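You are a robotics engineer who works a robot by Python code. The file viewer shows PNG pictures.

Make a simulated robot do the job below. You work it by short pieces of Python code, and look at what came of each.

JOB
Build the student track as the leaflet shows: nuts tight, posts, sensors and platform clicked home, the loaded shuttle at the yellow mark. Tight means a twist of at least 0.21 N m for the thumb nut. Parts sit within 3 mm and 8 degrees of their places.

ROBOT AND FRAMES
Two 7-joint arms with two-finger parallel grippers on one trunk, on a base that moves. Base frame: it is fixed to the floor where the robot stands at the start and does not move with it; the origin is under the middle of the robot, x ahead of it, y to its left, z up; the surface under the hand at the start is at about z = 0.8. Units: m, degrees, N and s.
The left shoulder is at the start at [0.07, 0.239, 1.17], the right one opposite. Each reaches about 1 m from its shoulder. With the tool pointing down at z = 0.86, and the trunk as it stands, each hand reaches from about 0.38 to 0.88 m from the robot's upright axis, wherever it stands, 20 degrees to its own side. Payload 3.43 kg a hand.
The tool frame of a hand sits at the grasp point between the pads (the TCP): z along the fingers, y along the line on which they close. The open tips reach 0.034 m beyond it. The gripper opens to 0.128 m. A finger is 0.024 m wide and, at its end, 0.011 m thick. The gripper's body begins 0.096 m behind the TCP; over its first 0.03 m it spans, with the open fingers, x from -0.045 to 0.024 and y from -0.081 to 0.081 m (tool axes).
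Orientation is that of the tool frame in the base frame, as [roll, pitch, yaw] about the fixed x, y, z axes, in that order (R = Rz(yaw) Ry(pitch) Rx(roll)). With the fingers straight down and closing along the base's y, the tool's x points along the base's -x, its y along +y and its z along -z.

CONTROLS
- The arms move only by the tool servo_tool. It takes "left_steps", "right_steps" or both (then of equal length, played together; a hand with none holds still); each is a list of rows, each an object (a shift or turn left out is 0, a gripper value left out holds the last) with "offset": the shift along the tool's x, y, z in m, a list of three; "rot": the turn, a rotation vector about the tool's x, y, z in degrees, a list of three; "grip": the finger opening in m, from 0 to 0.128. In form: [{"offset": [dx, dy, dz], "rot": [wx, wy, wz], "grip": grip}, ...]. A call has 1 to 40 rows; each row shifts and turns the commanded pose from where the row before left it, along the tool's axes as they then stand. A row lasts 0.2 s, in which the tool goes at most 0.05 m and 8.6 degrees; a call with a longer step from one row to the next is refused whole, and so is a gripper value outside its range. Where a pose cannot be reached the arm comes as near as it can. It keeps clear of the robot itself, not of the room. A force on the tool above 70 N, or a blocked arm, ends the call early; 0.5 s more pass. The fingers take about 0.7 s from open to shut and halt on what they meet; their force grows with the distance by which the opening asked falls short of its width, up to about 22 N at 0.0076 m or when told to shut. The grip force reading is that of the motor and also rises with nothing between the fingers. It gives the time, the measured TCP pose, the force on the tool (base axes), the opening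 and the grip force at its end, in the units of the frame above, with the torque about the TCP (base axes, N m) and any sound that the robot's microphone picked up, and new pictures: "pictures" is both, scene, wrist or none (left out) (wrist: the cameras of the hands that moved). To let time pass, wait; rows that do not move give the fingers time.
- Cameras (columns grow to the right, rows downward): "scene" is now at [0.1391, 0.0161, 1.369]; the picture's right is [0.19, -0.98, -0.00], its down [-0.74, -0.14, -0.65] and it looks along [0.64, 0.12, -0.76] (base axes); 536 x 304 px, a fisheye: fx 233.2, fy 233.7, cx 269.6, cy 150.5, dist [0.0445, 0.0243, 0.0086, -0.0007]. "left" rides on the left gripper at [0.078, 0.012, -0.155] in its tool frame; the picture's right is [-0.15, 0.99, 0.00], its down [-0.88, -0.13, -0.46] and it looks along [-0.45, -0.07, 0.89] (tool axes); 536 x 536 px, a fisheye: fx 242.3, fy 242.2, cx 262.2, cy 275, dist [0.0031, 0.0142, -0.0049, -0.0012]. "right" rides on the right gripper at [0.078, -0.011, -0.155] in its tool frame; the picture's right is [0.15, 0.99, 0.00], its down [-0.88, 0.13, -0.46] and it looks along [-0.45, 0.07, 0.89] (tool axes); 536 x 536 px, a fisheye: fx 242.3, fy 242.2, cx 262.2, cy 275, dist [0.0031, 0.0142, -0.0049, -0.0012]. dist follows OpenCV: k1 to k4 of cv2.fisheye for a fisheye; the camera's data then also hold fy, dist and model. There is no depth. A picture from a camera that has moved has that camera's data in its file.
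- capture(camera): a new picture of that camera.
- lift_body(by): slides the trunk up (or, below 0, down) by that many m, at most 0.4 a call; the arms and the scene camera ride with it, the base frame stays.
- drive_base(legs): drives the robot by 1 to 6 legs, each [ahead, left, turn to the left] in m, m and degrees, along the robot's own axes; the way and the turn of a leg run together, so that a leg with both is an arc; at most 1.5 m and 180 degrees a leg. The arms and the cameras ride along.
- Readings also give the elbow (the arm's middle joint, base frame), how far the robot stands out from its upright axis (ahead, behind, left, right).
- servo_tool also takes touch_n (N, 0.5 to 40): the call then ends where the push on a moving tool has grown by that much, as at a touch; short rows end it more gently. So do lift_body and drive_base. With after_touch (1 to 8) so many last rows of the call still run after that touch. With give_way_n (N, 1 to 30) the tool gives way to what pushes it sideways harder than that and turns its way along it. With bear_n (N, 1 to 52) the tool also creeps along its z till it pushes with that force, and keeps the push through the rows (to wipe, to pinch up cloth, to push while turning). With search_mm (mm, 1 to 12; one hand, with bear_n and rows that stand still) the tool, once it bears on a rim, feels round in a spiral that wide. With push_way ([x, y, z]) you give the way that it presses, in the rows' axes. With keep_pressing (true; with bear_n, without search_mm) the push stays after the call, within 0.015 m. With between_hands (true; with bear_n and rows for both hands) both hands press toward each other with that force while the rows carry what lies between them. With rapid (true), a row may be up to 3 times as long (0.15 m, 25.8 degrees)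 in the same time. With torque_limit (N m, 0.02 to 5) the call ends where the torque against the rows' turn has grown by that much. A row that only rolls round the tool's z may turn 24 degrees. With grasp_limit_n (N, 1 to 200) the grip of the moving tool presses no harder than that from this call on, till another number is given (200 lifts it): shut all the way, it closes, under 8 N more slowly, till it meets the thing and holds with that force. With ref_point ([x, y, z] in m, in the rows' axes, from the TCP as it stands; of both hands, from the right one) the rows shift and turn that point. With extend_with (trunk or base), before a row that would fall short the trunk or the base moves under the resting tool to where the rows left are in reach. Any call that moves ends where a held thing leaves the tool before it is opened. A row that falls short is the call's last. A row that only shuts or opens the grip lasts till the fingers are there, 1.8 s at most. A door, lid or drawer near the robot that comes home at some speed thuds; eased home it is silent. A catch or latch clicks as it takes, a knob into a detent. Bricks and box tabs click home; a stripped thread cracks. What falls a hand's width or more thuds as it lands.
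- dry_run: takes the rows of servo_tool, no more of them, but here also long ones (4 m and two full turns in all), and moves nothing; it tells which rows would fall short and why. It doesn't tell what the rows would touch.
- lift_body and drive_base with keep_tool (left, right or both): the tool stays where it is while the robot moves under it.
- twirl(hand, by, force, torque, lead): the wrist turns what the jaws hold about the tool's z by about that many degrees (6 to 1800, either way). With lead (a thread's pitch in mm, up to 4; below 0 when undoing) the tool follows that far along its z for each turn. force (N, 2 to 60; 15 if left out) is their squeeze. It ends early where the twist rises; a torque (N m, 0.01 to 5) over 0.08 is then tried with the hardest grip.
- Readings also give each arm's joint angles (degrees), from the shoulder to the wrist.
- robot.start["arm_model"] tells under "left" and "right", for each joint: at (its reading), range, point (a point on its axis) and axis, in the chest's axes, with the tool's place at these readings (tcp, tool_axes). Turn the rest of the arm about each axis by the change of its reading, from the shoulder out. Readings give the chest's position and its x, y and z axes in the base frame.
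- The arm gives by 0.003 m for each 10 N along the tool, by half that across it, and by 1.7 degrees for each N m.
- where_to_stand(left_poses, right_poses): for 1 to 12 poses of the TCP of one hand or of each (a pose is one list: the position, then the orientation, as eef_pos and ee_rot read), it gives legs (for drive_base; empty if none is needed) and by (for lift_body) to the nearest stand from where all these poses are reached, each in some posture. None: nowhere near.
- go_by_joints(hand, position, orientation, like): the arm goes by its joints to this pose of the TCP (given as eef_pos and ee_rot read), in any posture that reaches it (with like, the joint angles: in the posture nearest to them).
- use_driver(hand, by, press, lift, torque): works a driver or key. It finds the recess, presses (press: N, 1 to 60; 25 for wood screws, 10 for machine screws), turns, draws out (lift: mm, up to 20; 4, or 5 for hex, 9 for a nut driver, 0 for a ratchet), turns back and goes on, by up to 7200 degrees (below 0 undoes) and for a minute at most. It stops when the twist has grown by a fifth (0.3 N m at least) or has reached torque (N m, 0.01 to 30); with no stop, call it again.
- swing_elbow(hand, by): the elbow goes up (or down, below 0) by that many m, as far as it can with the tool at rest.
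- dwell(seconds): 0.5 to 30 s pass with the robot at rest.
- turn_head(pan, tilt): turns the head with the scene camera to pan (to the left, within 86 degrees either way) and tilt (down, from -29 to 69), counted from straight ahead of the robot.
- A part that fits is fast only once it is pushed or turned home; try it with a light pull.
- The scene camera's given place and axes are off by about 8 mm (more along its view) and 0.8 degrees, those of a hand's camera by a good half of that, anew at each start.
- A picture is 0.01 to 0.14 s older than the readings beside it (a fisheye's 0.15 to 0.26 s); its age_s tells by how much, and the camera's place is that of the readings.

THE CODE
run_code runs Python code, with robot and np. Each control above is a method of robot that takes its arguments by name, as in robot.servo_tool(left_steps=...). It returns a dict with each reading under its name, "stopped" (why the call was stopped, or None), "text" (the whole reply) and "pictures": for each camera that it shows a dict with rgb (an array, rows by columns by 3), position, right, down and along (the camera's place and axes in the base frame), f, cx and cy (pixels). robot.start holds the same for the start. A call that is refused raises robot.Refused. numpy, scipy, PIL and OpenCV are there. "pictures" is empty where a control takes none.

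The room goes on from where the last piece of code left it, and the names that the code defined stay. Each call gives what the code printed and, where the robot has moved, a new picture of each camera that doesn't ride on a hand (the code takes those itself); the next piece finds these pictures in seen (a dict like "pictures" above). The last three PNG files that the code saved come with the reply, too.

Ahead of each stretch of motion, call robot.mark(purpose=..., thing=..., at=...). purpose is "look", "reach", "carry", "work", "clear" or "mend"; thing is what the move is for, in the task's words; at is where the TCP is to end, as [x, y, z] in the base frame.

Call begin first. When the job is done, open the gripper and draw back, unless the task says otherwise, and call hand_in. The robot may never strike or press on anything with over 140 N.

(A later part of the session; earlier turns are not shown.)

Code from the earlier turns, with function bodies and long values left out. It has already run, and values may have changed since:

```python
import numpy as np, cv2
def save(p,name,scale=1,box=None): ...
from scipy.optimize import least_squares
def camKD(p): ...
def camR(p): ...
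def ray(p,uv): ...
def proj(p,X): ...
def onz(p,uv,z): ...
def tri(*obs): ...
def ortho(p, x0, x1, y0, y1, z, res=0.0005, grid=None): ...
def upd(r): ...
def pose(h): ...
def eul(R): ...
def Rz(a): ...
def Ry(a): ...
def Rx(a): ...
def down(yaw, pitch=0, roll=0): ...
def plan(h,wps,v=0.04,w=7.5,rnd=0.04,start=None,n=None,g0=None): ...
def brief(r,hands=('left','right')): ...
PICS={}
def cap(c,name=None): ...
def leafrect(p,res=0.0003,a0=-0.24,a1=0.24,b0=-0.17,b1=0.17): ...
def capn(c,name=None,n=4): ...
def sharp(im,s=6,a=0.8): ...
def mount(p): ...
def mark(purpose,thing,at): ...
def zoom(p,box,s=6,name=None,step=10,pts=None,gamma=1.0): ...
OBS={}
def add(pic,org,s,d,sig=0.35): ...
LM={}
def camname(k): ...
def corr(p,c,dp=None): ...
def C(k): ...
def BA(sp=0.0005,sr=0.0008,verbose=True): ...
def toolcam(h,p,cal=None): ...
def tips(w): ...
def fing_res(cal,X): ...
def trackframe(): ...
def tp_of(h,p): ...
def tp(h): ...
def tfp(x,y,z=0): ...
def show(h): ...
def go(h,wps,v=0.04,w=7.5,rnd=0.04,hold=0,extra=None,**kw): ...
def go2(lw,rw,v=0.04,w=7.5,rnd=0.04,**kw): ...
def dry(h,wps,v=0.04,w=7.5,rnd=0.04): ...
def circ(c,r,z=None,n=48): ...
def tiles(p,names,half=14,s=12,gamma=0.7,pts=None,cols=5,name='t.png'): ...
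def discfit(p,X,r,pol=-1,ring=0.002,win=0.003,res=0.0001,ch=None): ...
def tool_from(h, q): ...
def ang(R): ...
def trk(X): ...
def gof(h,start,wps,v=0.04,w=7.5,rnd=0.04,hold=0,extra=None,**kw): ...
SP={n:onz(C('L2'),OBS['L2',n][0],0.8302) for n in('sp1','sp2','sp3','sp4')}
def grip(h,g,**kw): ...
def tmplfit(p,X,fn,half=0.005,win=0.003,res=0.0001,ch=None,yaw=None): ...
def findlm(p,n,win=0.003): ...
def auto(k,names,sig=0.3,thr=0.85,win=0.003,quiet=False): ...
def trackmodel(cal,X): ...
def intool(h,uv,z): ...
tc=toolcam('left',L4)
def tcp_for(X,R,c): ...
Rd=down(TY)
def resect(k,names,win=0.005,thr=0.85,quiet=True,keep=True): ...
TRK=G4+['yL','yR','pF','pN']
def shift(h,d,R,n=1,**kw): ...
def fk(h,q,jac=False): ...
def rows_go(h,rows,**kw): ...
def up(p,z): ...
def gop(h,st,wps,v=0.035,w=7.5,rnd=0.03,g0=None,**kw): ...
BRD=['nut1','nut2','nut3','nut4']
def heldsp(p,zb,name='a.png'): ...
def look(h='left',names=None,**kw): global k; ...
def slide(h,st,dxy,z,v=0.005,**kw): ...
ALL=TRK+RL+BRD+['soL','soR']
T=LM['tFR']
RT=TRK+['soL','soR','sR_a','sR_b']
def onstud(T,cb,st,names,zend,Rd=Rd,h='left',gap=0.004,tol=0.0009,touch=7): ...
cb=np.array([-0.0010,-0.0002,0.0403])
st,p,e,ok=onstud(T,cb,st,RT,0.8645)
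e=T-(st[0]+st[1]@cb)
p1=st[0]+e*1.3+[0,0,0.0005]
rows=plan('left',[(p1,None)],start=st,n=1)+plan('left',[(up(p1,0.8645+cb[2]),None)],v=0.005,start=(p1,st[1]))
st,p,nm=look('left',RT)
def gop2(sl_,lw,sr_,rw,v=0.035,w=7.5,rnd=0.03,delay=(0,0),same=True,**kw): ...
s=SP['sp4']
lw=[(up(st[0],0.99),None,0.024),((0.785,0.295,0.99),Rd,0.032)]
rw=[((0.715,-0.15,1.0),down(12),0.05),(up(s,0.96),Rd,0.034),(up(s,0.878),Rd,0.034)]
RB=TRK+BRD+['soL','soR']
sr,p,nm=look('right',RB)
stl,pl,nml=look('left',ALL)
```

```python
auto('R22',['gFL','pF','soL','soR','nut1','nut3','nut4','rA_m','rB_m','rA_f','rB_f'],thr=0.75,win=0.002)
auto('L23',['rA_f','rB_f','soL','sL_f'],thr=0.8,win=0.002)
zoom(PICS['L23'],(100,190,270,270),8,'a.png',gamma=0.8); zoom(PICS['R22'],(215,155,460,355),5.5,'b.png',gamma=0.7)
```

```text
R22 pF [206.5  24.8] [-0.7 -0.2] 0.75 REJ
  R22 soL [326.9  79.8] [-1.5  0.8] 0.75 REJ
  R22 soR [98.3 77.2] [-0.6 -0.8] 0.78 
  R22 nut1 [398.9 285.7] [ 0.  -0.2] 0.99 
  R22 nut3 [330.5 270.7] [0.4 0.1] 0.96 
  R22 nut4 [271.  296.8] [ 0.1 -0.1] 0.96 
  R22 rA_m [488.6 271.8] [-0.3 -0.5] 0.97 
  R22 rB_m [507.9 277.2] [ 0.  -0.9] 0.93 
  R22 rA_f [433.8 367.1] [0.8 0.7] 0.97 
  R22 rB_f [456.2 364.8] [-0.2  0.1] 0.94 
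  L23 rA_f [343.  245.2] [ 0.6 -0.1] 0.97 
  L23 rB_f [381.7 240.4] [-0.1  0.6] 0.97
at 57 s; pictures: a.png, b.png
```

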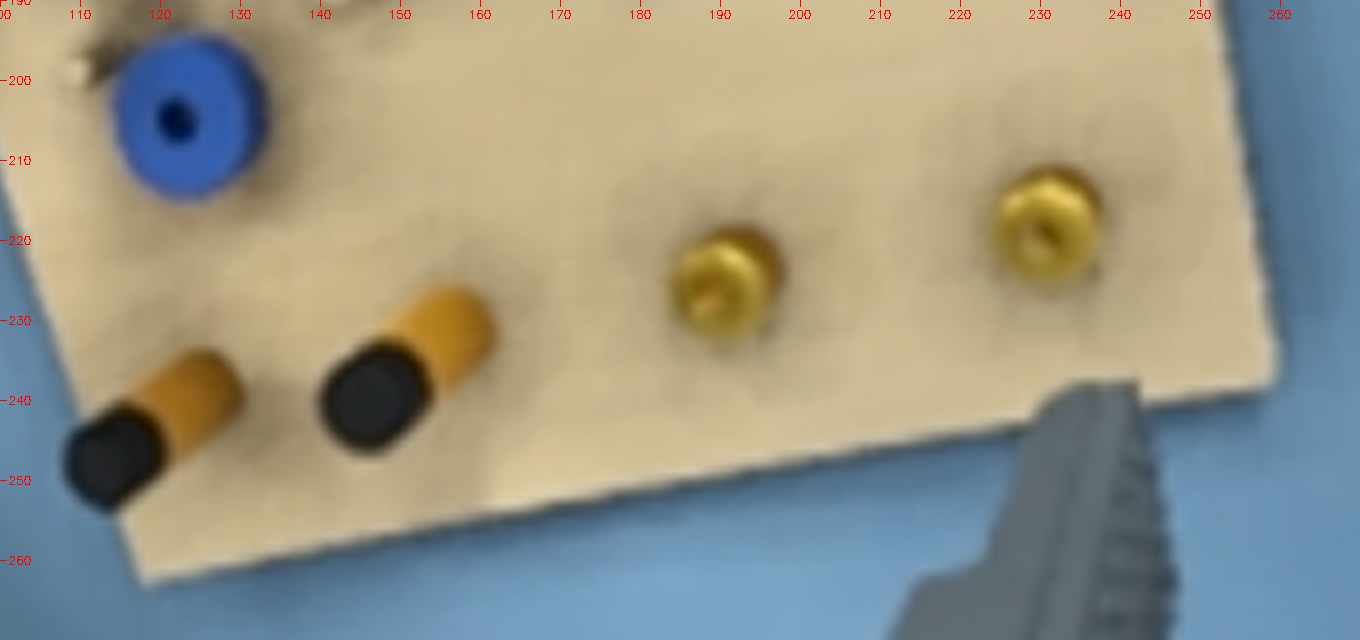

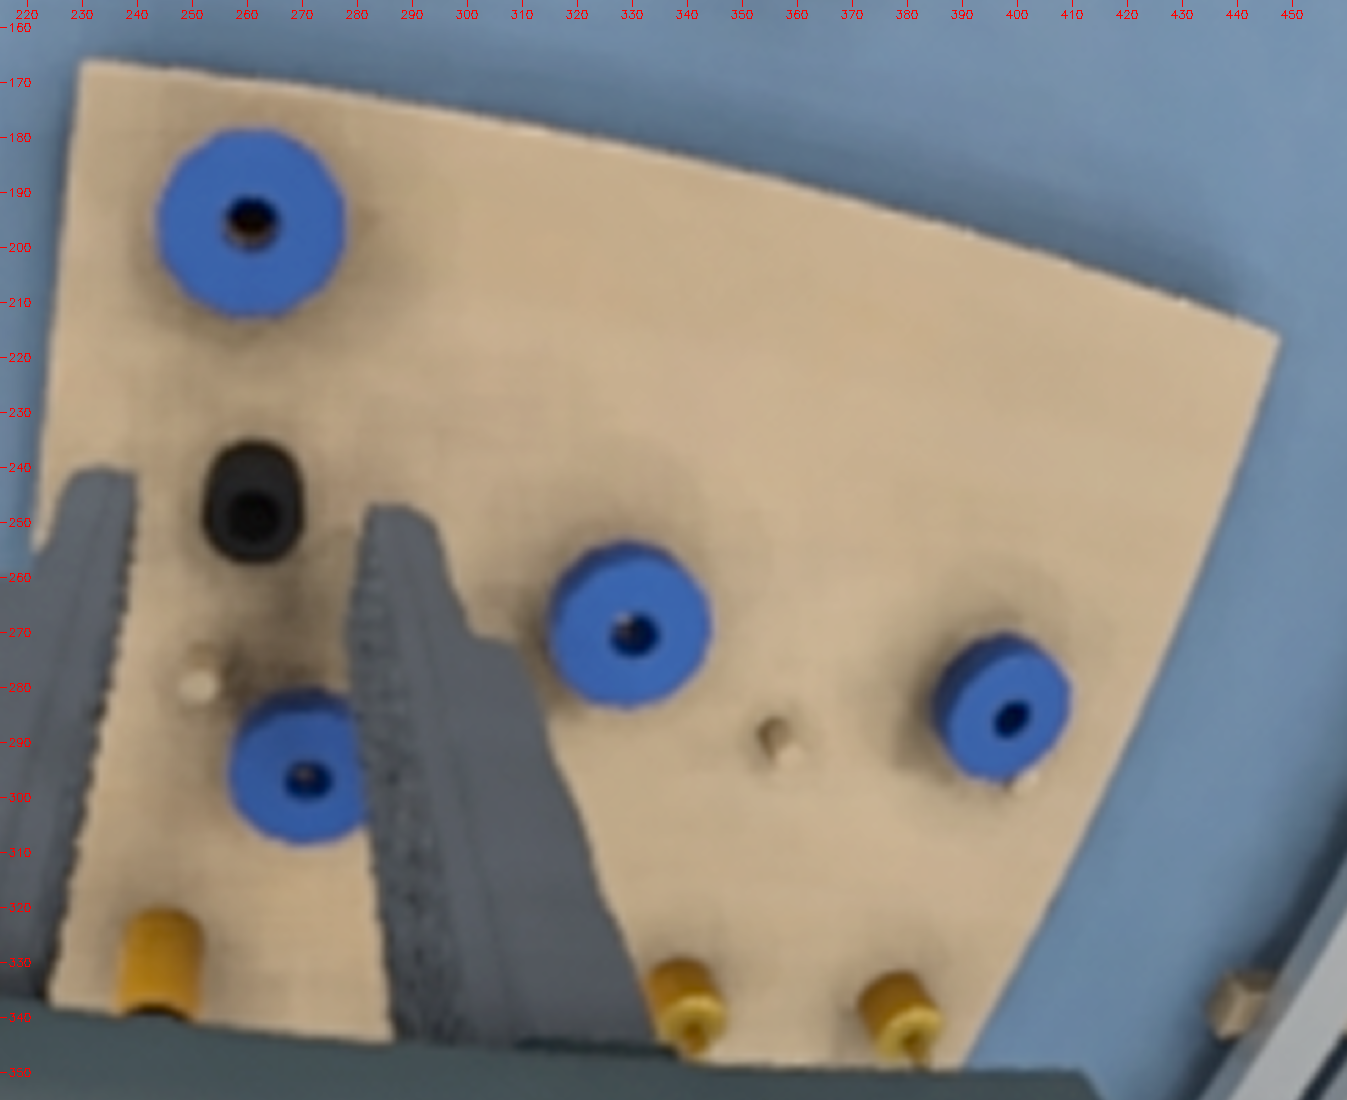

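```python
import time
add('R22',(215,155),5.5,dict(bNR=(80,58,.5),bNL=(1284,335,.5),nut2=(251,223,.3),po1=(910,1024,.5),po2=(691,1015,.5)))
add('L23',(100,190),8,dict(bFL=(1279,385,.5),bFR=(142,588,.5),po1=(1046,232,.4),po2=(718,292,.4),se1=(368,405,.4),se2=(108,463,.4)))
add('L1',(120,200),6,dict(po1=(1012,724,.5),po2=(804,752,.5)))
add('L0',(210,110),5,dict(se1=(125,1029,.5),se2=(26,1066,.6)))
add('R1',(295,130),5.5,dict(se1=(972,1103,.6),se2=(890,1123,.6)))
add('S1',(130,80),5.5,dict(se1=(772,64,.6),se2=(858,60,.6)))
for kk in [a for a in OBS if a[0] in('L13',) or a==('L1','bNL') or a==('R0','bNR') or (a[0]=='L0' and a[1] in('tFR','tNR'))]: del OBS[kk]
t0=time.time(); BA(sp=0.0009,sr=0.0007,verbose=False); print(time.time()-t0)
TC,TY=trackframe(); print(TC,TY); Rd=down(TY)
for n in sorted(LM): print(n,LM[n],trk(LM[n]))
sr=tool_from('right',C('R22')); print(sr[0],ang(sr[1]))
uv,Y,cc=discfit(C('R22'),s,.0047); print(uv,Y,Y-s,cc,Y-sr[0])
```

```text
cost 192.46532277111723 dof 667
left mm [-1.86  5.46  7.13] deg [-0.3   0.16  0.39] sd [0.2 0.3 0.6] [0.08 0.04 0.05]
right mm [ 3.29 -0.87 -2.25] deg [-0.33 -0.35  0.24] sd [0.3 0.4 0.6] [0.11 0.06 0.06]
scene mm [ 0.87  3.73 -5.76] deg [-0.93 -0.13 -0.22] sd [2.  2.2 1.3] [0.17 0.14 0.08]
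18.542255401611328
[ 0.5612 -0.0585  0.8626] 16.662434619623383
bFL [0.8257 0.2987 0.8148] [355.8 266.3 -47.8]
bFR [0.8941 0.0686 0.8152] [355.3  26.3 -47.4]
bNL [0.6245 0.2391 0.8142] [146.  266.9 -48.4]
bNR [0.6931 0.0079 0.8127] [145.4  25.8 -49.9]
gFL [0.5364 0.1066 0.8626] [ 23.5 165.2  -0. ]
gFR [ 0.6312 -0.2101  0.8626] [  23.6 -165.3    0. ]
gNL [0.4913 0.0931 0.8626] [-23.5 165.3  -0. ]
gNR [ 0.586  -0.2235  0.8626] [ -23.6 -165.2    0. ]
nut1 [0.7224 0.2186 0.8292] [233.9 219.3 -33.3]
nut2 [0.7049 0.0441 0.8289] [167.1  57.1 -33.6]
nut3 [0.7407 0.1351 0.8294] [227.5 134.  -33.1]
nut4 [0.7918 0.0951 0.8292] [265.   81.  -33.3]
pF [ 0.5931 -0.0488  0.8606] [33.4  0.1 -2. ]
pN [ 0.5282 -0.0682  0.8606] [-34.4   0.2  -2. ]
pl0 [0.4001 0.206  0.8035] [-78.5 299.6 -59.1]
pl1 [0.4175 0.2618 0.8047] [-45.8 348.1 -57.9]
pl2 [0.4725 0.2456 0.8037] [  2.2 316.8 -58.9]
pl3 [0.4557 0.1893 0.8027] [-30.  267.6 -59.9]
po1 [0.7998 0.2561 0.8256] [318.8 233.  -37. ]
po2 [0.8161 0.2003 0.826 ] [318.4 174.8 -36.5]
rA_f [0.8176 0.4211 0.8177] [383.1 385.9 -44.9]
rA_m [0.6403 0.3683 0.8176] [198.2 386.2 -45. ]
rA_n [0.4635 0.3151 0.8182] [ 13.5 385.9 -44.4]
rB_f [0.7992 0.4824 0.8178] [383.1 449.9 -44.8]
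rB_m [0.622  0.4296 0.8177] [198.2 450.1 -44.9]
rB_n [0.4452 0.3763 0.8183] [ 13.6 449.8 -44.3]
sL_f [0.4897 0.5071 0.8082] [ 93.6 562.4 -54.3]
sL_n [0.4253 0.4853 0.8084] [ 25.8 559.9 -54.1]
sR_a [ 0.6062 -0.3098  0.8076] [ -29.  -253.6  -55. ]
sR_b [ 0.6539 -0.3585  0.8074] [   2.8 -314.   -55.1]
scFL [0.5854 0.0933 0.8202] [ 66.7 138.4 -42.3]
scNL [0.455  0.0561 0.8242] [-68.9 140.3 -38.4]
scNR [ 0.5354 -0.2119  0.823 ] [ -68.7 -139.6  -39.5]
se1 [0.833  0.145  0.8536] [318.8 117.   -9. ]
se2 [0.8492 0.0895 0.8533] [318.3  59.2  -9.3]
soL [0.6001 0.0471 0.855 ] [67.5 90.  -7.6]
soR [ 0.6515 -0.1251  0.8548] [ 67.4 -89.7  -7.8]
sp1 [0.656  0.2022 0.8362] [165.6 222.6 -26.3]
sp2 [0.6705 0.1555 0.8273] [166.1 173.6 -35.3]
sp3 [0.6721 0.1215 0.8284] [157.8 140.6 -34.1]
sp4 [0.7485 0.0641 0.831 ] [214.6  63.7 -31.6]
tFL [0.5405 0.1288 0.9106] [ 33.9 185.4  48. ]
tFR [ 0.6468 -0.2264  0.9106] [  33.9 -185.4   48. ]
tNL [0.4756 0.1094 0.9106] [-33.9 185.4  48. ]
tNR [ 0.5819 -0.2458  0.9106] [ -33.9 -185.4   48. ]
yL [ 0.5533 -0.1232  0.8608] [-26.1 -59.8  -1.8]
yR [ 0.5706 -0.1812  0.8615] [ -26.2 -120.2   -1.1]
[0.7497 0.0636 0.8785] [-0.15  0.01 16.46]
[261.0225 248.9666] [0.7489 0.0645 0.8302] [-0.0003  0.0009  0.    ] 0.9650117754936218 [-0.0008  0.0009 -0.0483]
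at 57 s; pictures: none, as the robot has not moved
```

```python
Y=onz(C('R22'),uv,0.829)
gop('right',sr,[(up(Y,0.8535),Rd)],v=0.012)
stg,p,nm=look('right',RB+['rA_m','rB_m','rA_f','rB_f'])
grip('right',0.0)
T=tfp(-.034,-.1852,.048); mark('carry','spacer',up(T,0.905))
gop('right',stg,[(up(stg[0],0.915),None),(up(tfp(.13,0.0),0.985),None),(up(T,0.998),Rd),(up(T,0.970),Rd)],rnd=0.025)
zb=stg[0][2]-0.8138
sr,p,nm=look('right',RT)
def heldsp(p,zb,name='a.png',h='left'):
    q=toolcam(h,p); q['rgb']=p['rgb']
    uv,Y,cc=tmplfit(q,np.array([0,0,zb-0.0075]),lambda x,y:1.*((x/.0022)**2+(y/.004)**2<1),half=0.005,yaw=0)
    c=Y.copy(); print('lens',uv,c,cc)
    zoom(p,(235,205,295,275),14,name,gamma=0.5,step=5,pts=proj(q,np.r_[circ(c,.0085,zb),circ(c,.0085,zb-.015),[c]]))
    return np.array([c[0],c[1],zb])
cb=heldsp(p,zb,h='right'); print(cb,trk(sr[0]+sr[1]@cb),'at grasp',stg[1].T@(Y-stg[0])); save(p,'r.png',2)
```

```text
t 58.0 stopped: None {"right joints allow a turn about the tool's z of": [320.0, -20.0]}
  right [0.7496, 0.0653, 0.8527] [-179.9, -0.2, -163.0] F [-0.1, 0.1, -0.5] T [0.05, 0.02, 0.0] g 0.0339 0.0 q [83.5, -6.9, -90.4, 39.1, -94.6, 85.1, -150.7]
R24 n 8 rms 0.17 dp [0.  0.7 0.1] [ 0.04  0.01 -0.1 ] [] tool [0.7499 0.0642 0.8539] [216.   63.5  -8.7] [-0.11  0.14 16.87]
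t 58.5 stopped: None {'left_mean force': [-0.21, -0.02, -0.08], 'right_mean force': [-0.25, 0.11, -0.17], "right joints allow a turn about the tool's z of": [320.0, -20.0]}
  right [0.7499, 0.0652, 0.8523] [-179.9, -0.3, -163.0] F [0.1, -0.1, 0.3] T [0.0, 0.01, 0.03] g 0.0169 22.1 q [83.5, -7.0, -90.4, 38.8, -94.6, 85.2, -150.9]
t 62.8 stopped: None {"right joints allow a turn about the tool's z of": [300.0, -30.0]}
  right [0.5819, -0.248, 0.9686] [179.8, -0.1, -163.1] F [-0.1, -0.1, 0.4] T [0.0, -0.05, -0.03] g 0.0169 22.1 q [89.6, 46.6, -83.9, 108.2, -88.5, 95.3, -135.2]
R25 n 10 rms 0.12 dp [-0.2 -1.4 -0.5] [-0.01  0.    0.03] [] tool [ 0.581  -0.2494  0.9677] [ -35.8 -188.6  105.1] [ 0.23  0.08 16.89]
lens [259.6911 256.3442] [-0.0002  0.0003  0.0326] 0.8913645148277283
[-0.0002  0.0003  0.0401] [ -35.6 -188.1   65. ] at grasp [0.0004 0.0006 0.0249]
at 63 s; pictures: scene, a.png, r.png
```

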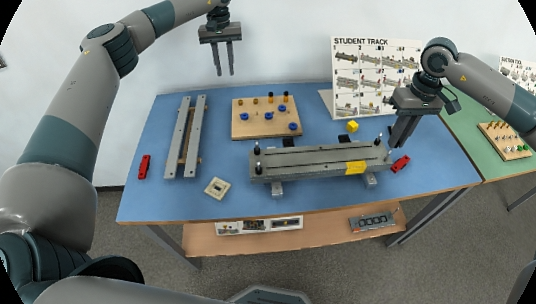

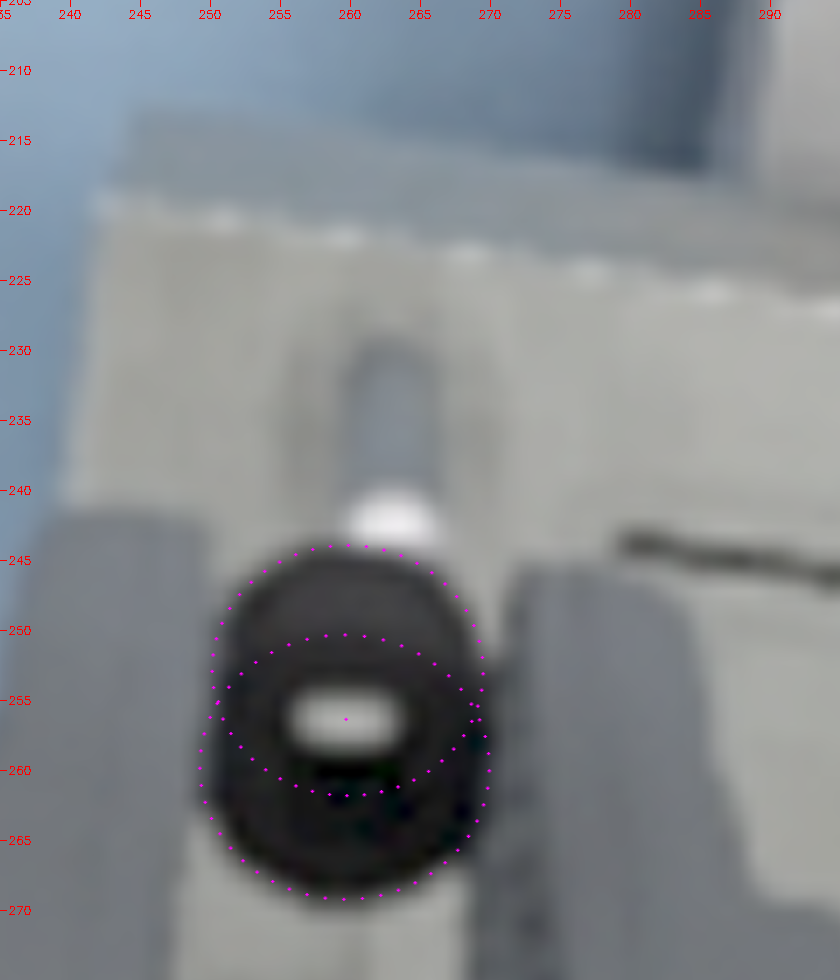

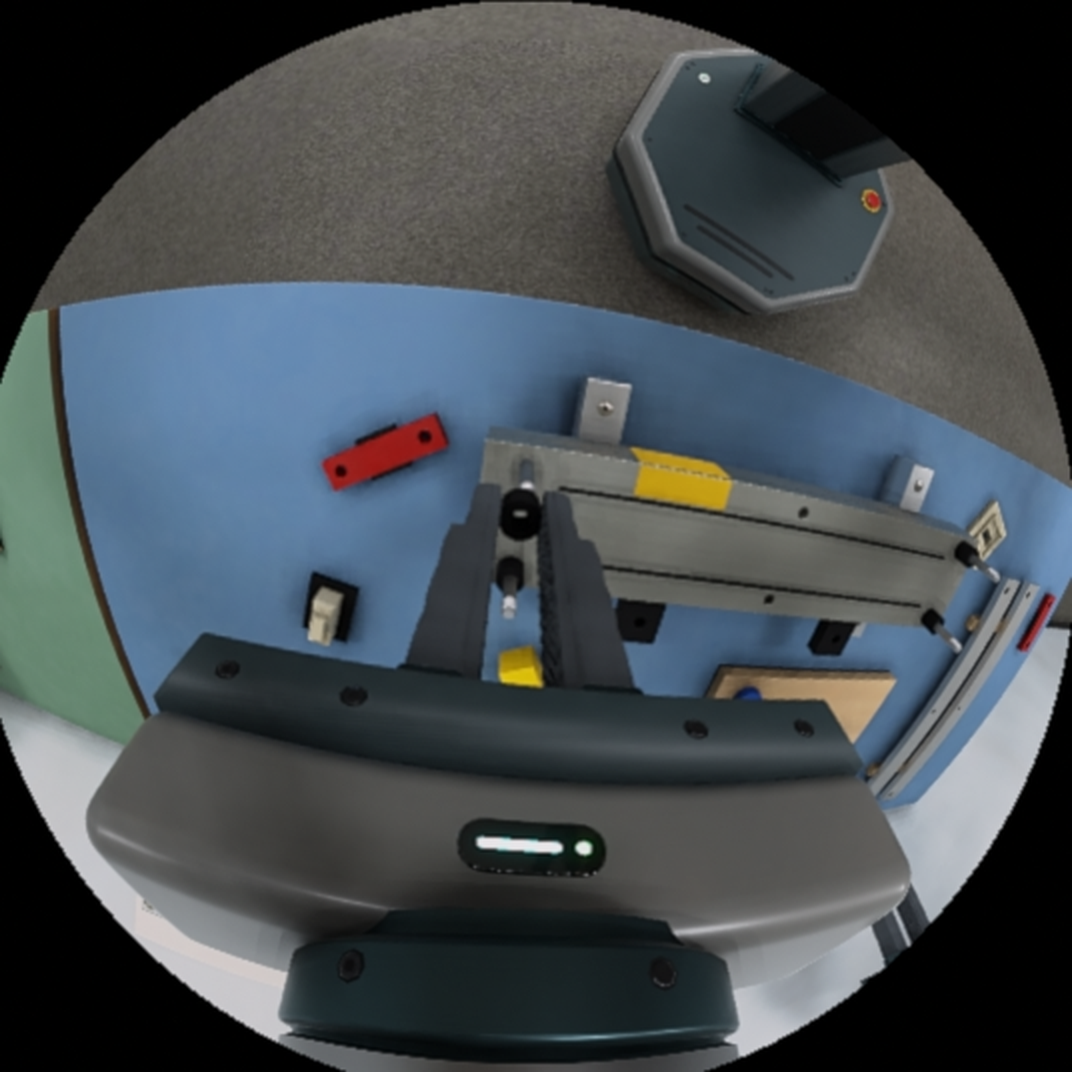

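```python
cb=np.array([0.0,0.0003,0.040])
sr,p,e,ok=onstud(T,cb,sr,RT,0.8655,h='right'); zoom(p,(180,170,350,320),6,'a.png',gamma=0.6); print(ok)
```

```text
t 64.2 stopped: None {"right joints allow a turn about the tool's z of": [300.0, -30.0]}
  right [0.5823, -0.2435, 0.9544] [179.8, 0.5, -163.6] F [0.5, -0.8, 0.2] T [-0.01, 0.0, 0.02] g 0.0169 22.3 q [88.4, 46.2, -84.2, 108.6, -90.0, 94.1, -134.1]
R26 n 10 rms 0.11 dp [-0.4 -0.2 -0.1] [-0.02 -0.    0.03] [] tool [ 0.5824 -0.243   0.9549] [ -32.6 -182.9   92.3] [ 0.19 -0.43 16.39]
err [-0.8212 -3.1258 -4.3424]
False
at 64 s; pictures: scene, a.png
```

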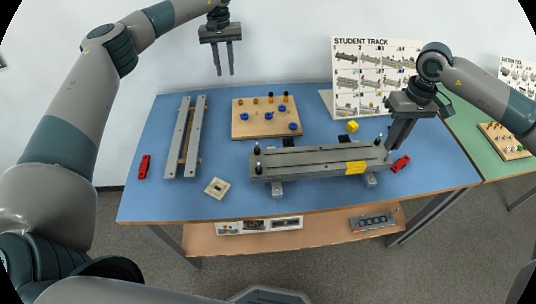

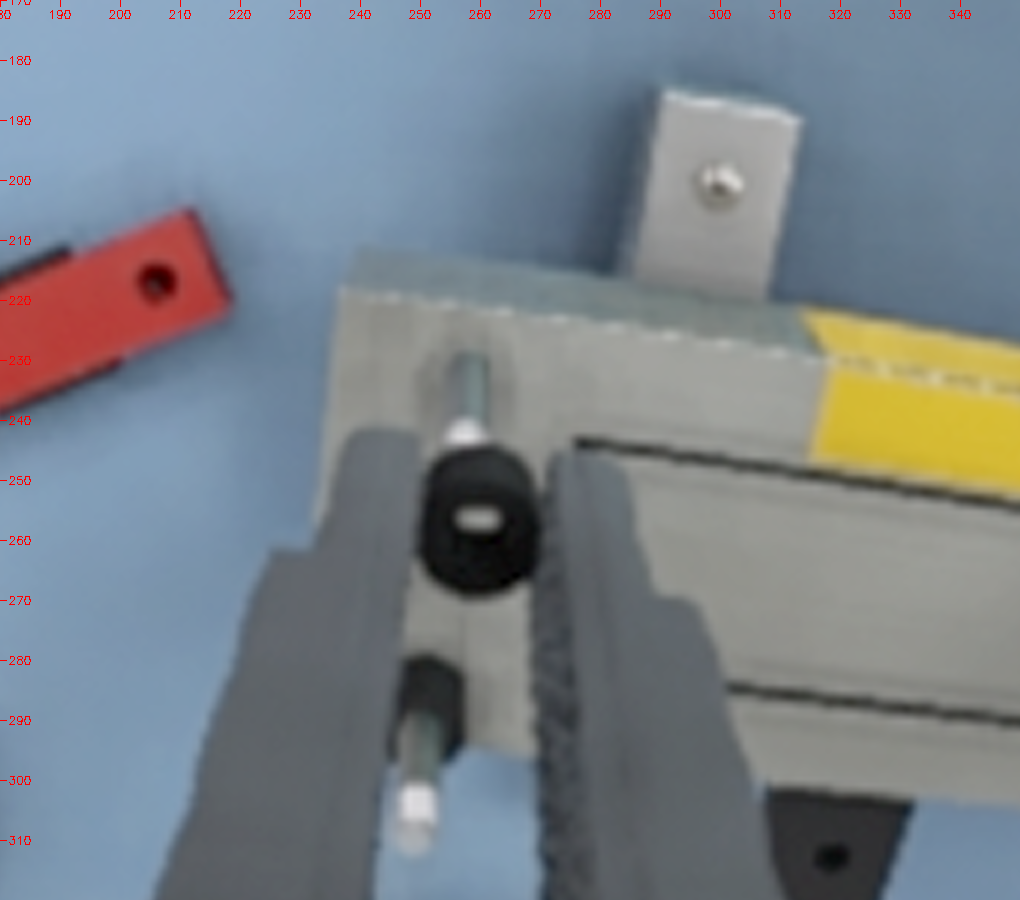

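```python
shift('right',np.r_[e[:2]*0.7,-0.0015],sr[1],n=3)
sr,p,nm=look('right',RT); e=T-(sr[0]+sr[1]@cb); print('err',e*1e3)
if np.hypot(*e[:2])<0.0015:
    r=slide('right',sr,e*0.7,0.8655+cb[2],touch_n=7)
    sr,p,nm=look('right',RT); print('bottom',trk(sr[0]+sr[1]@cb))
zoom(p,(180,170,350,320),6,'a.png',gamma=0.6);
```

```text
t 65.1 stopped: None {"right joints allow a turn about the tool's z of": [300.0, -30.0]}
  right [0.5806, -0.2439, 0.9537] [179.8, 0.5, -163.6] F [-0.8, 0.2, 0.1] T [0.01, -0.01, 0.03] g 0.0169 22.0 q [89.7, 46.6, -85.8, 108.8, -89.4, 93.2, -134.2]
R27 n 10 rms 0.17 dp [-0.1  1.7 -0.7] [ 0.04  0.02 -0.07] [] tool [ 0.5814 -0.2444  0.9526] [ -33.9 -183.9   90.1] [ 0.17 -0.42 16.46]
err [ 0.1606 -1.7759 -2.0636]
at 65 s; pictures: scene, a.png
```

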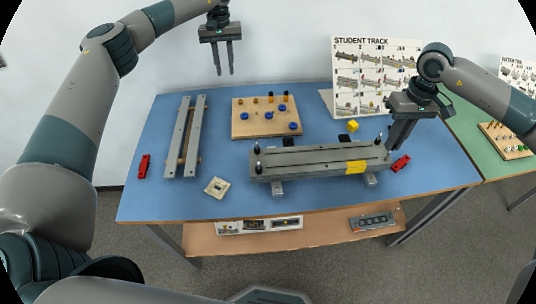

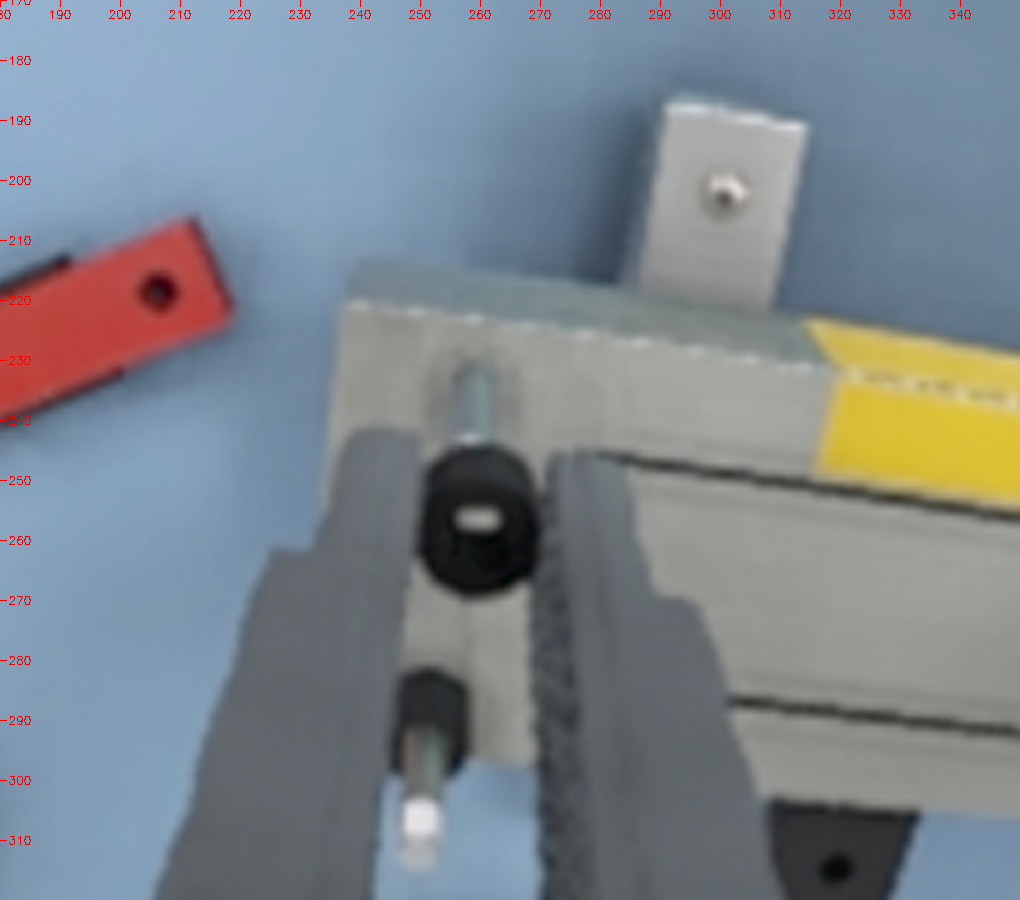

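```python
def shiftdown(h,st,d,z,n=2,v=0.005,**kw):
    p1=st[0]+np.r_[d[:2],0]
    rows=plan(h,[(p1,None)],start=st,n=n)+plan(h,[(up(p1,z),None)],v=v,start=(p1,st[1]))
    return rows_go(h,rows,**kw)
r=shiftdown('right',sr,e*0.95,0.8655+cb[2],touch_n=7)
sr,p,nm=look('right',RT); e=T-(sr[0]+sr[1]@cb); print('bottom',trk(sr[0]+sr[1]@cb))
zoom(p,(180,170,350,320),6,'a.png',gamma=0.6);
```

```text
t 67.3 stopped: stopped in row 9 (right hand): the force on the tool changed by as much as was asked; the commanded pose now lies on the row's line, as far along as the tool got {"right joints allow a turn about the tool's z of": [300.0, -30.0], 'stopped in row 9 (right hand)': "the force on the tool changed by as much as was asked; the commanded pose now lies on the row's line, as far along as the tool got"}
  right [0.5814, -0.2457, 0.9381] [179.8, 0.6, -163.6] F [1.4, 0.4, 0.1] T [-0.01, -0.02, -0.03] g 0.0169 22.3 q [88.2, 46.7, -86.2, 108.9, -90.9, 92.0, -134.3]
R28 n 10 rms 0.16 dp [ 0.5  0.3 -2.5] [-0.    0.02 -0.07] [] tool [ 0.5815 -0.2462  0.9358] [ -34.4 -185.6   73.2] [ 0.23 -0.52 16.43]
bottom [ -34.  -185.2   33.2]
at 67 s; pictures: scene, a.png
```

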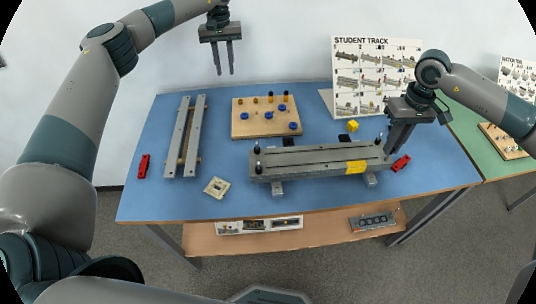

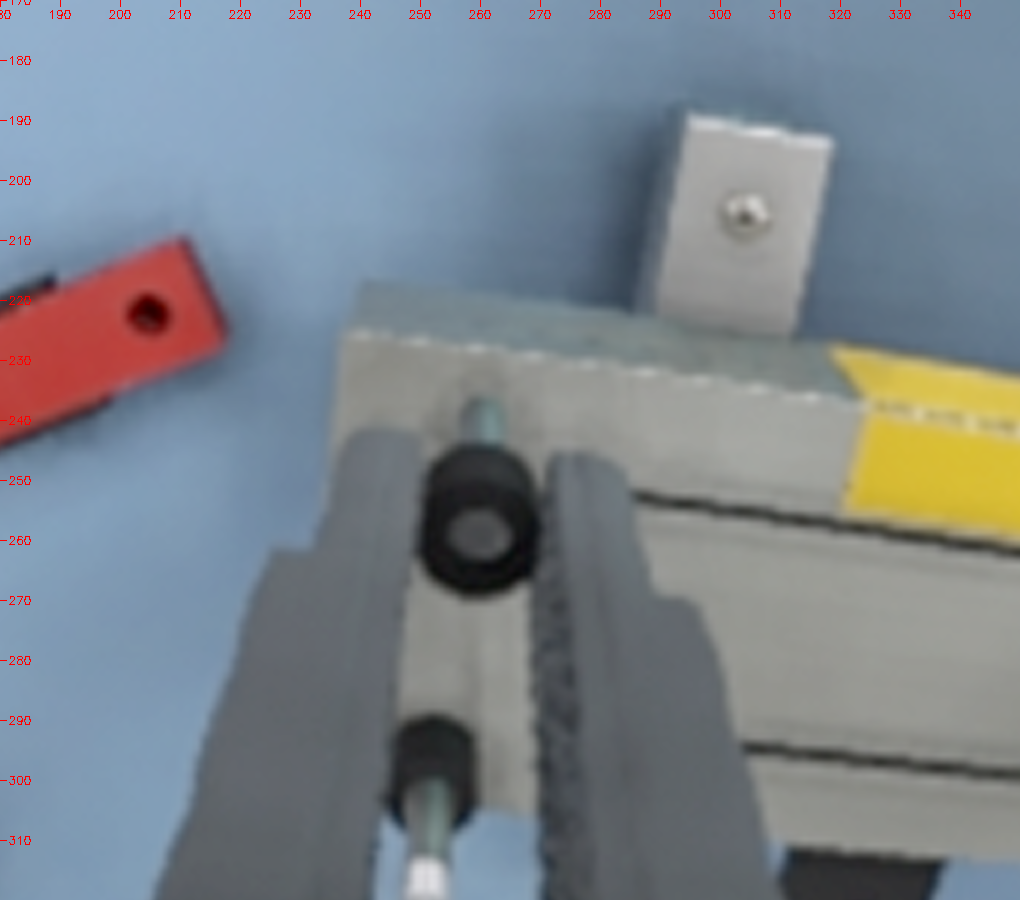

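```python
r=gop('right',sr,[(up(sr[0]+[0.0002,0,0],0.8655+cb[2]),None)],v=0.005,touch_n=9)
sr,p,nm=look('right',RT); print('bottom',trk(sr[0]+sr[1]@cb))
zoom(p,(180,170,350,320),6,'a.png',gamma=0.6)
# shuttle pose from earlier pictures
zoom(PICS['L18'],(155,260,210,320),12,'b.png',gamma=0.7); zoom(PICS['R25'],(140,275,195,335),12,'c.png',gamma=0.7)
```

```text
t 69.5 stopped: None {"right joints allow a turn about the tool's z of": [310.0, -30.0]}
  right [0.5816, -0.2456, 0.9079] [179.8, 0.5, -163.6] F [0.5, 1.1, 0.3] T [0.03, -0.01, -0.05] g 0.0169 21.7 q [85.5, 46.6, -87.2, 108.7, -93.5, 90.0, -134.5]
R29 n 10 rms 0.14 dp [-0.2  0.7 -1. ] [-0.    0.01 -0.02] [] tool [ 0.5817 -0.2458  0.9083] [ -34.1 -185.3   45.7] [ 0.21 -0.4  16.4 ]
bottom [ -33.8 -184.9    5.7]
at 69 s; pictures: scene, a.png, b.png, c.png
```

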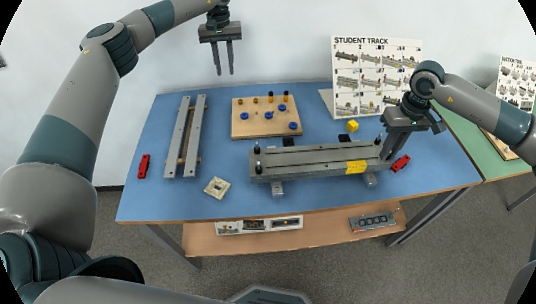

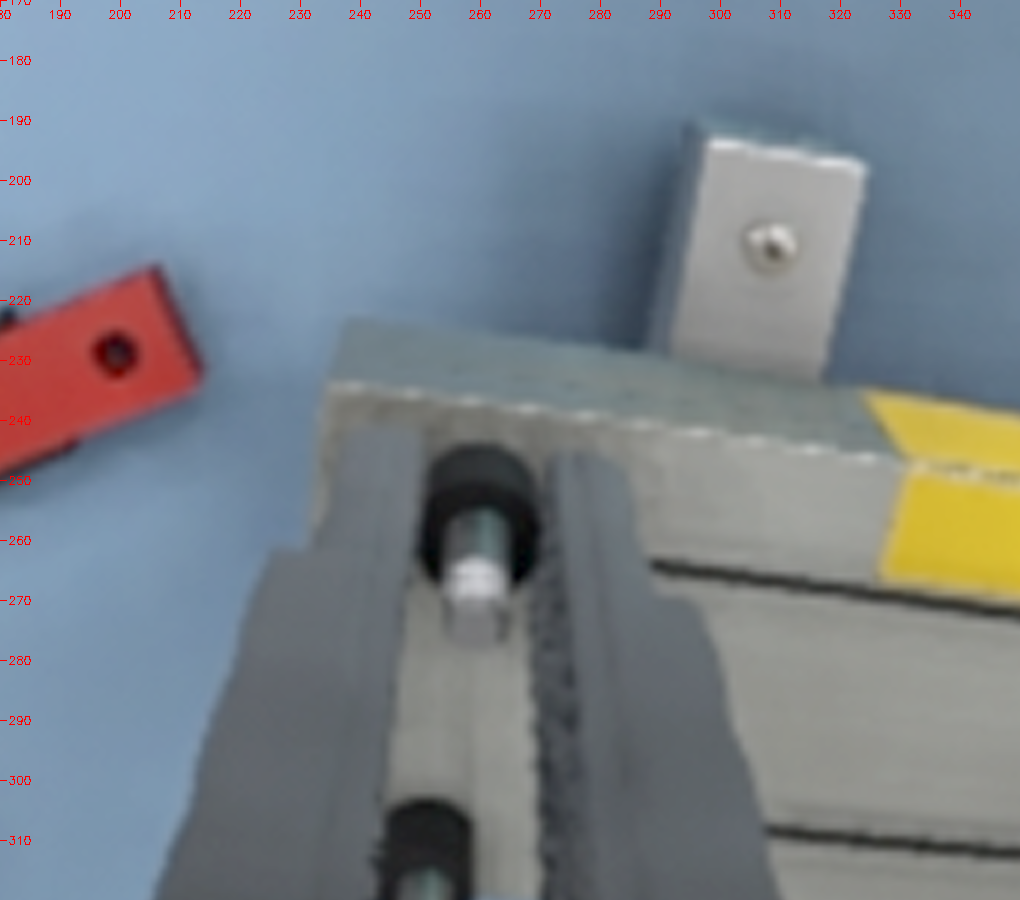

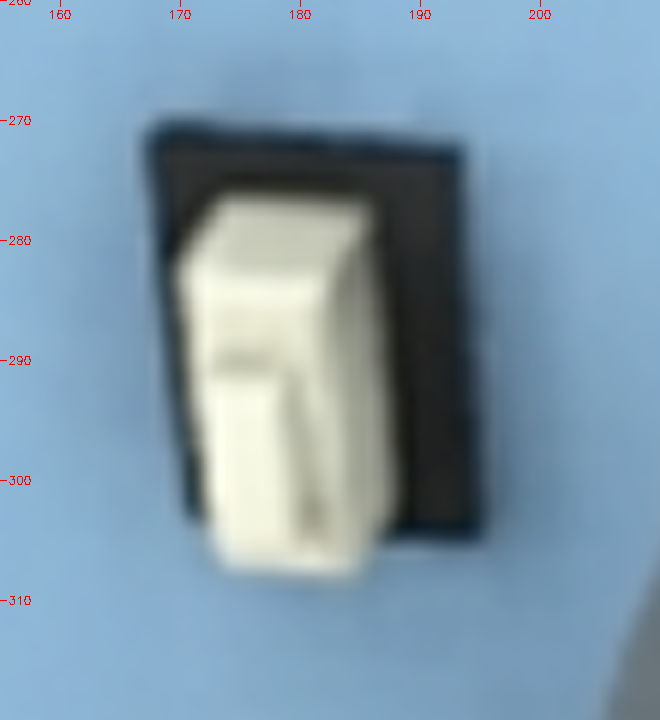

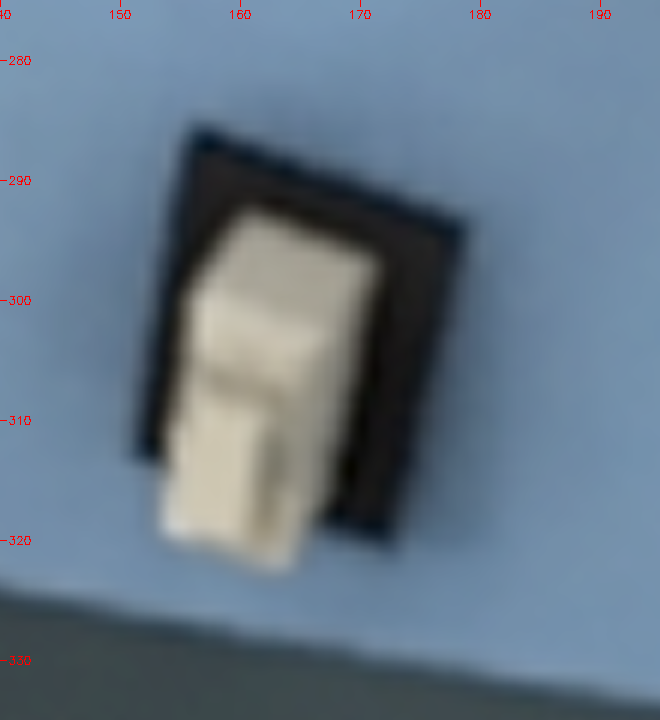

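```python
def Z(org,s,v): return np.array(org)+np.array(v,float)/s
shobs=[('L18',(155,260),12,dict(b=[(143,128),(465,148),(482,543),(187,520)],kt=[(178,268),(325,275),(352,580),None],kb=[(222,195),(370,203),None,None],tt=[(203,373),(285,378),(305,570),(215,562)])),
('R25',(140,275),12,dict(b=[(187,125),(470,222),(397,548),(130,457)],kt=[(188,297),(330,335),(290,573),None],kb=[(243,205),(381,255),None,None],tt=[(185,385),(272,408),(248,550),(160,530)])),
('R1',(295,130),5.5,dict(b=[(7,617),(137,641),None,None])),('L0',(55,145),7,dict(b=[(193,1076),(250,1060),(305,1168),None])),('S1',(130,80),5.5,dict(b=[(1490,308),(1435,308),(1419,247),None]))]
SG4=np.array([[-1,-1],[-1,1],[1,1],[1,-1]])
def shm(x):
    cx,cy,yw,zb_,Lb,Wb,Lk,Wk,zk,Lt,Wt,zt=x; Rr=Rz(yw*100)
    f=lambda L,W,z:np.c_[SG4*[L/2,W/2],np.full(4,z)]@Rr.T+[cx,cy,0]
    return dict(b=f(Lb,Wb,zb_),kt=f(Lk,Wk,zk),kb=f(Lk,Wk,zb_),tt=f(Lt,Wt,zt))
def fr(x):
    m=shm(x); return np.concatenate([proj(C(k_),m[n][i])-Z(o,s_,v) for k_,o,s_,d in shobs for n,vs in d.items() for i,v in enumerate(vs) if v])
so=least_squares(fr,[.78,-.33,0,.802,.06,.04,.045,.018,.825,.025,.01,.83],loss='soft_l1',f_scale=0.5); SH=so.x; print(SH,np.sqrt((so.fun**2).mean()))
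```

```text
[ 0.7818 -0.3387  0.0328  0.8002  0.0601  0.0429  0.0441  0.02    0.8214  0.0276  0.0122  0.8306] 0.4608508937741886
at 69 s; pictures: none, as the robot has not moved
```

```python
mark('clear','spacer',up(sr[0],0.97))
grip('right',0.024)
SHY=SH[2]*100; shp=np.array([SH[0],SH[1],0.89])
P1=LM['po1']; gp=P1+Rz(TY)@np.array([0.004,0,0])
stl,pl,nml=look('left',ALL+['rA_f','rB_f'])
lw=[(up(gp,0.93),Rd,0.034),(up(gp,0.880),Rd,0.034)]
rw=[(up(sr[0],0.985),None,0.024),(up(shp,0.965),down(SHY),0.04),(shp,down(SHY),0.04)]
gop2(stl,lw,sr,rw,dry=True)
mark('reach','post',up(gp,0.852))
gop2(stl,lw,sr,rw)
LB=ALL+['rA_f','rB_f']
stl,pl,nml=look('left',LB); sr,pr,nmr=look('right',RT); save(pr,'r.png',2)
zoom(pl,(190,205,310,285),10,'a.png',gamma=0.8,pts=proj(C(nml),np.concatenate([circ(LM[n],.008,z) for n in('po1','po2') for z in(.8138,.8288)])))
```

```text
t 70.0 stopped: None {'left_mean force': [0.13, 0.31, -0.25], 'right_mean force': [0.24, -0.09, 0.28], "right joints allow a turn about the tool's z of": [310.0, -30.0]}
  right [0.5814, -0.2452, 0.9075] [-179.8, 0.4, -163.5] F [1.0, -0.4, 0.2] T [-0.03, -0.02, 0.01] g 0.0236 0.1 q [85.6, 46.4, -87.3, 108.7, -93.7, 90.2, -134.2]
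L30 n 8 rms 0.09 dp [-0.5 -0.2 -1.2] [-0.    0.   -0.05] [] tool [0.7859 0.294  0.99  ] [316.4 273.2 127.4] [ 0.09 -0.39 16.58]
12 every row is in reach
t 73.9 stopped: None {"left joints allow a turn about the tool's z of": [30.0, -310.0], "right joints allow a turn about the tool's z of": [330.0, -10.0]}
  left [0.8021, 0.2576, 0.8807] [179.8, -0.1, -163.4] F [-0.2, 0.3, 0.7] T [0.01, -0.02, -0.03] g 0.0333 0.1 q [86.8, 21.8, -93.1, 46.6, -89.4, 84.7, -138.5]
  right [0.7808, -0.339, 0.8894] [-179.9, -0.3, -176.4] F [-0.3, -0.2, -0.2] T [-0.02, -0.03, -0.02] g 0.0398 0.0 q [84.8, 31.1, -86.1, 53.0, -94.4, 88.4, -161.5]
L31 n 8 rms 0.07 dp [ 0.4 -1.3 -0.2] [-0.   -0.   -0.04] [] tool [0.8035 0.2564 0.8799] [322.4 232.2  17.3] [ 0.21  0.05 16.59]
R32 n 4 rms 0.20 dp [-1.4 -0.9  0.9] [0.   0.01 0.05] [] tool [ 0.7817 -0.3394  0.8902] [ 130.7 -332.3   27.6] [-0.2   0.33  3.35]
at 74 s; pictures: scene, r.png, a.png
```

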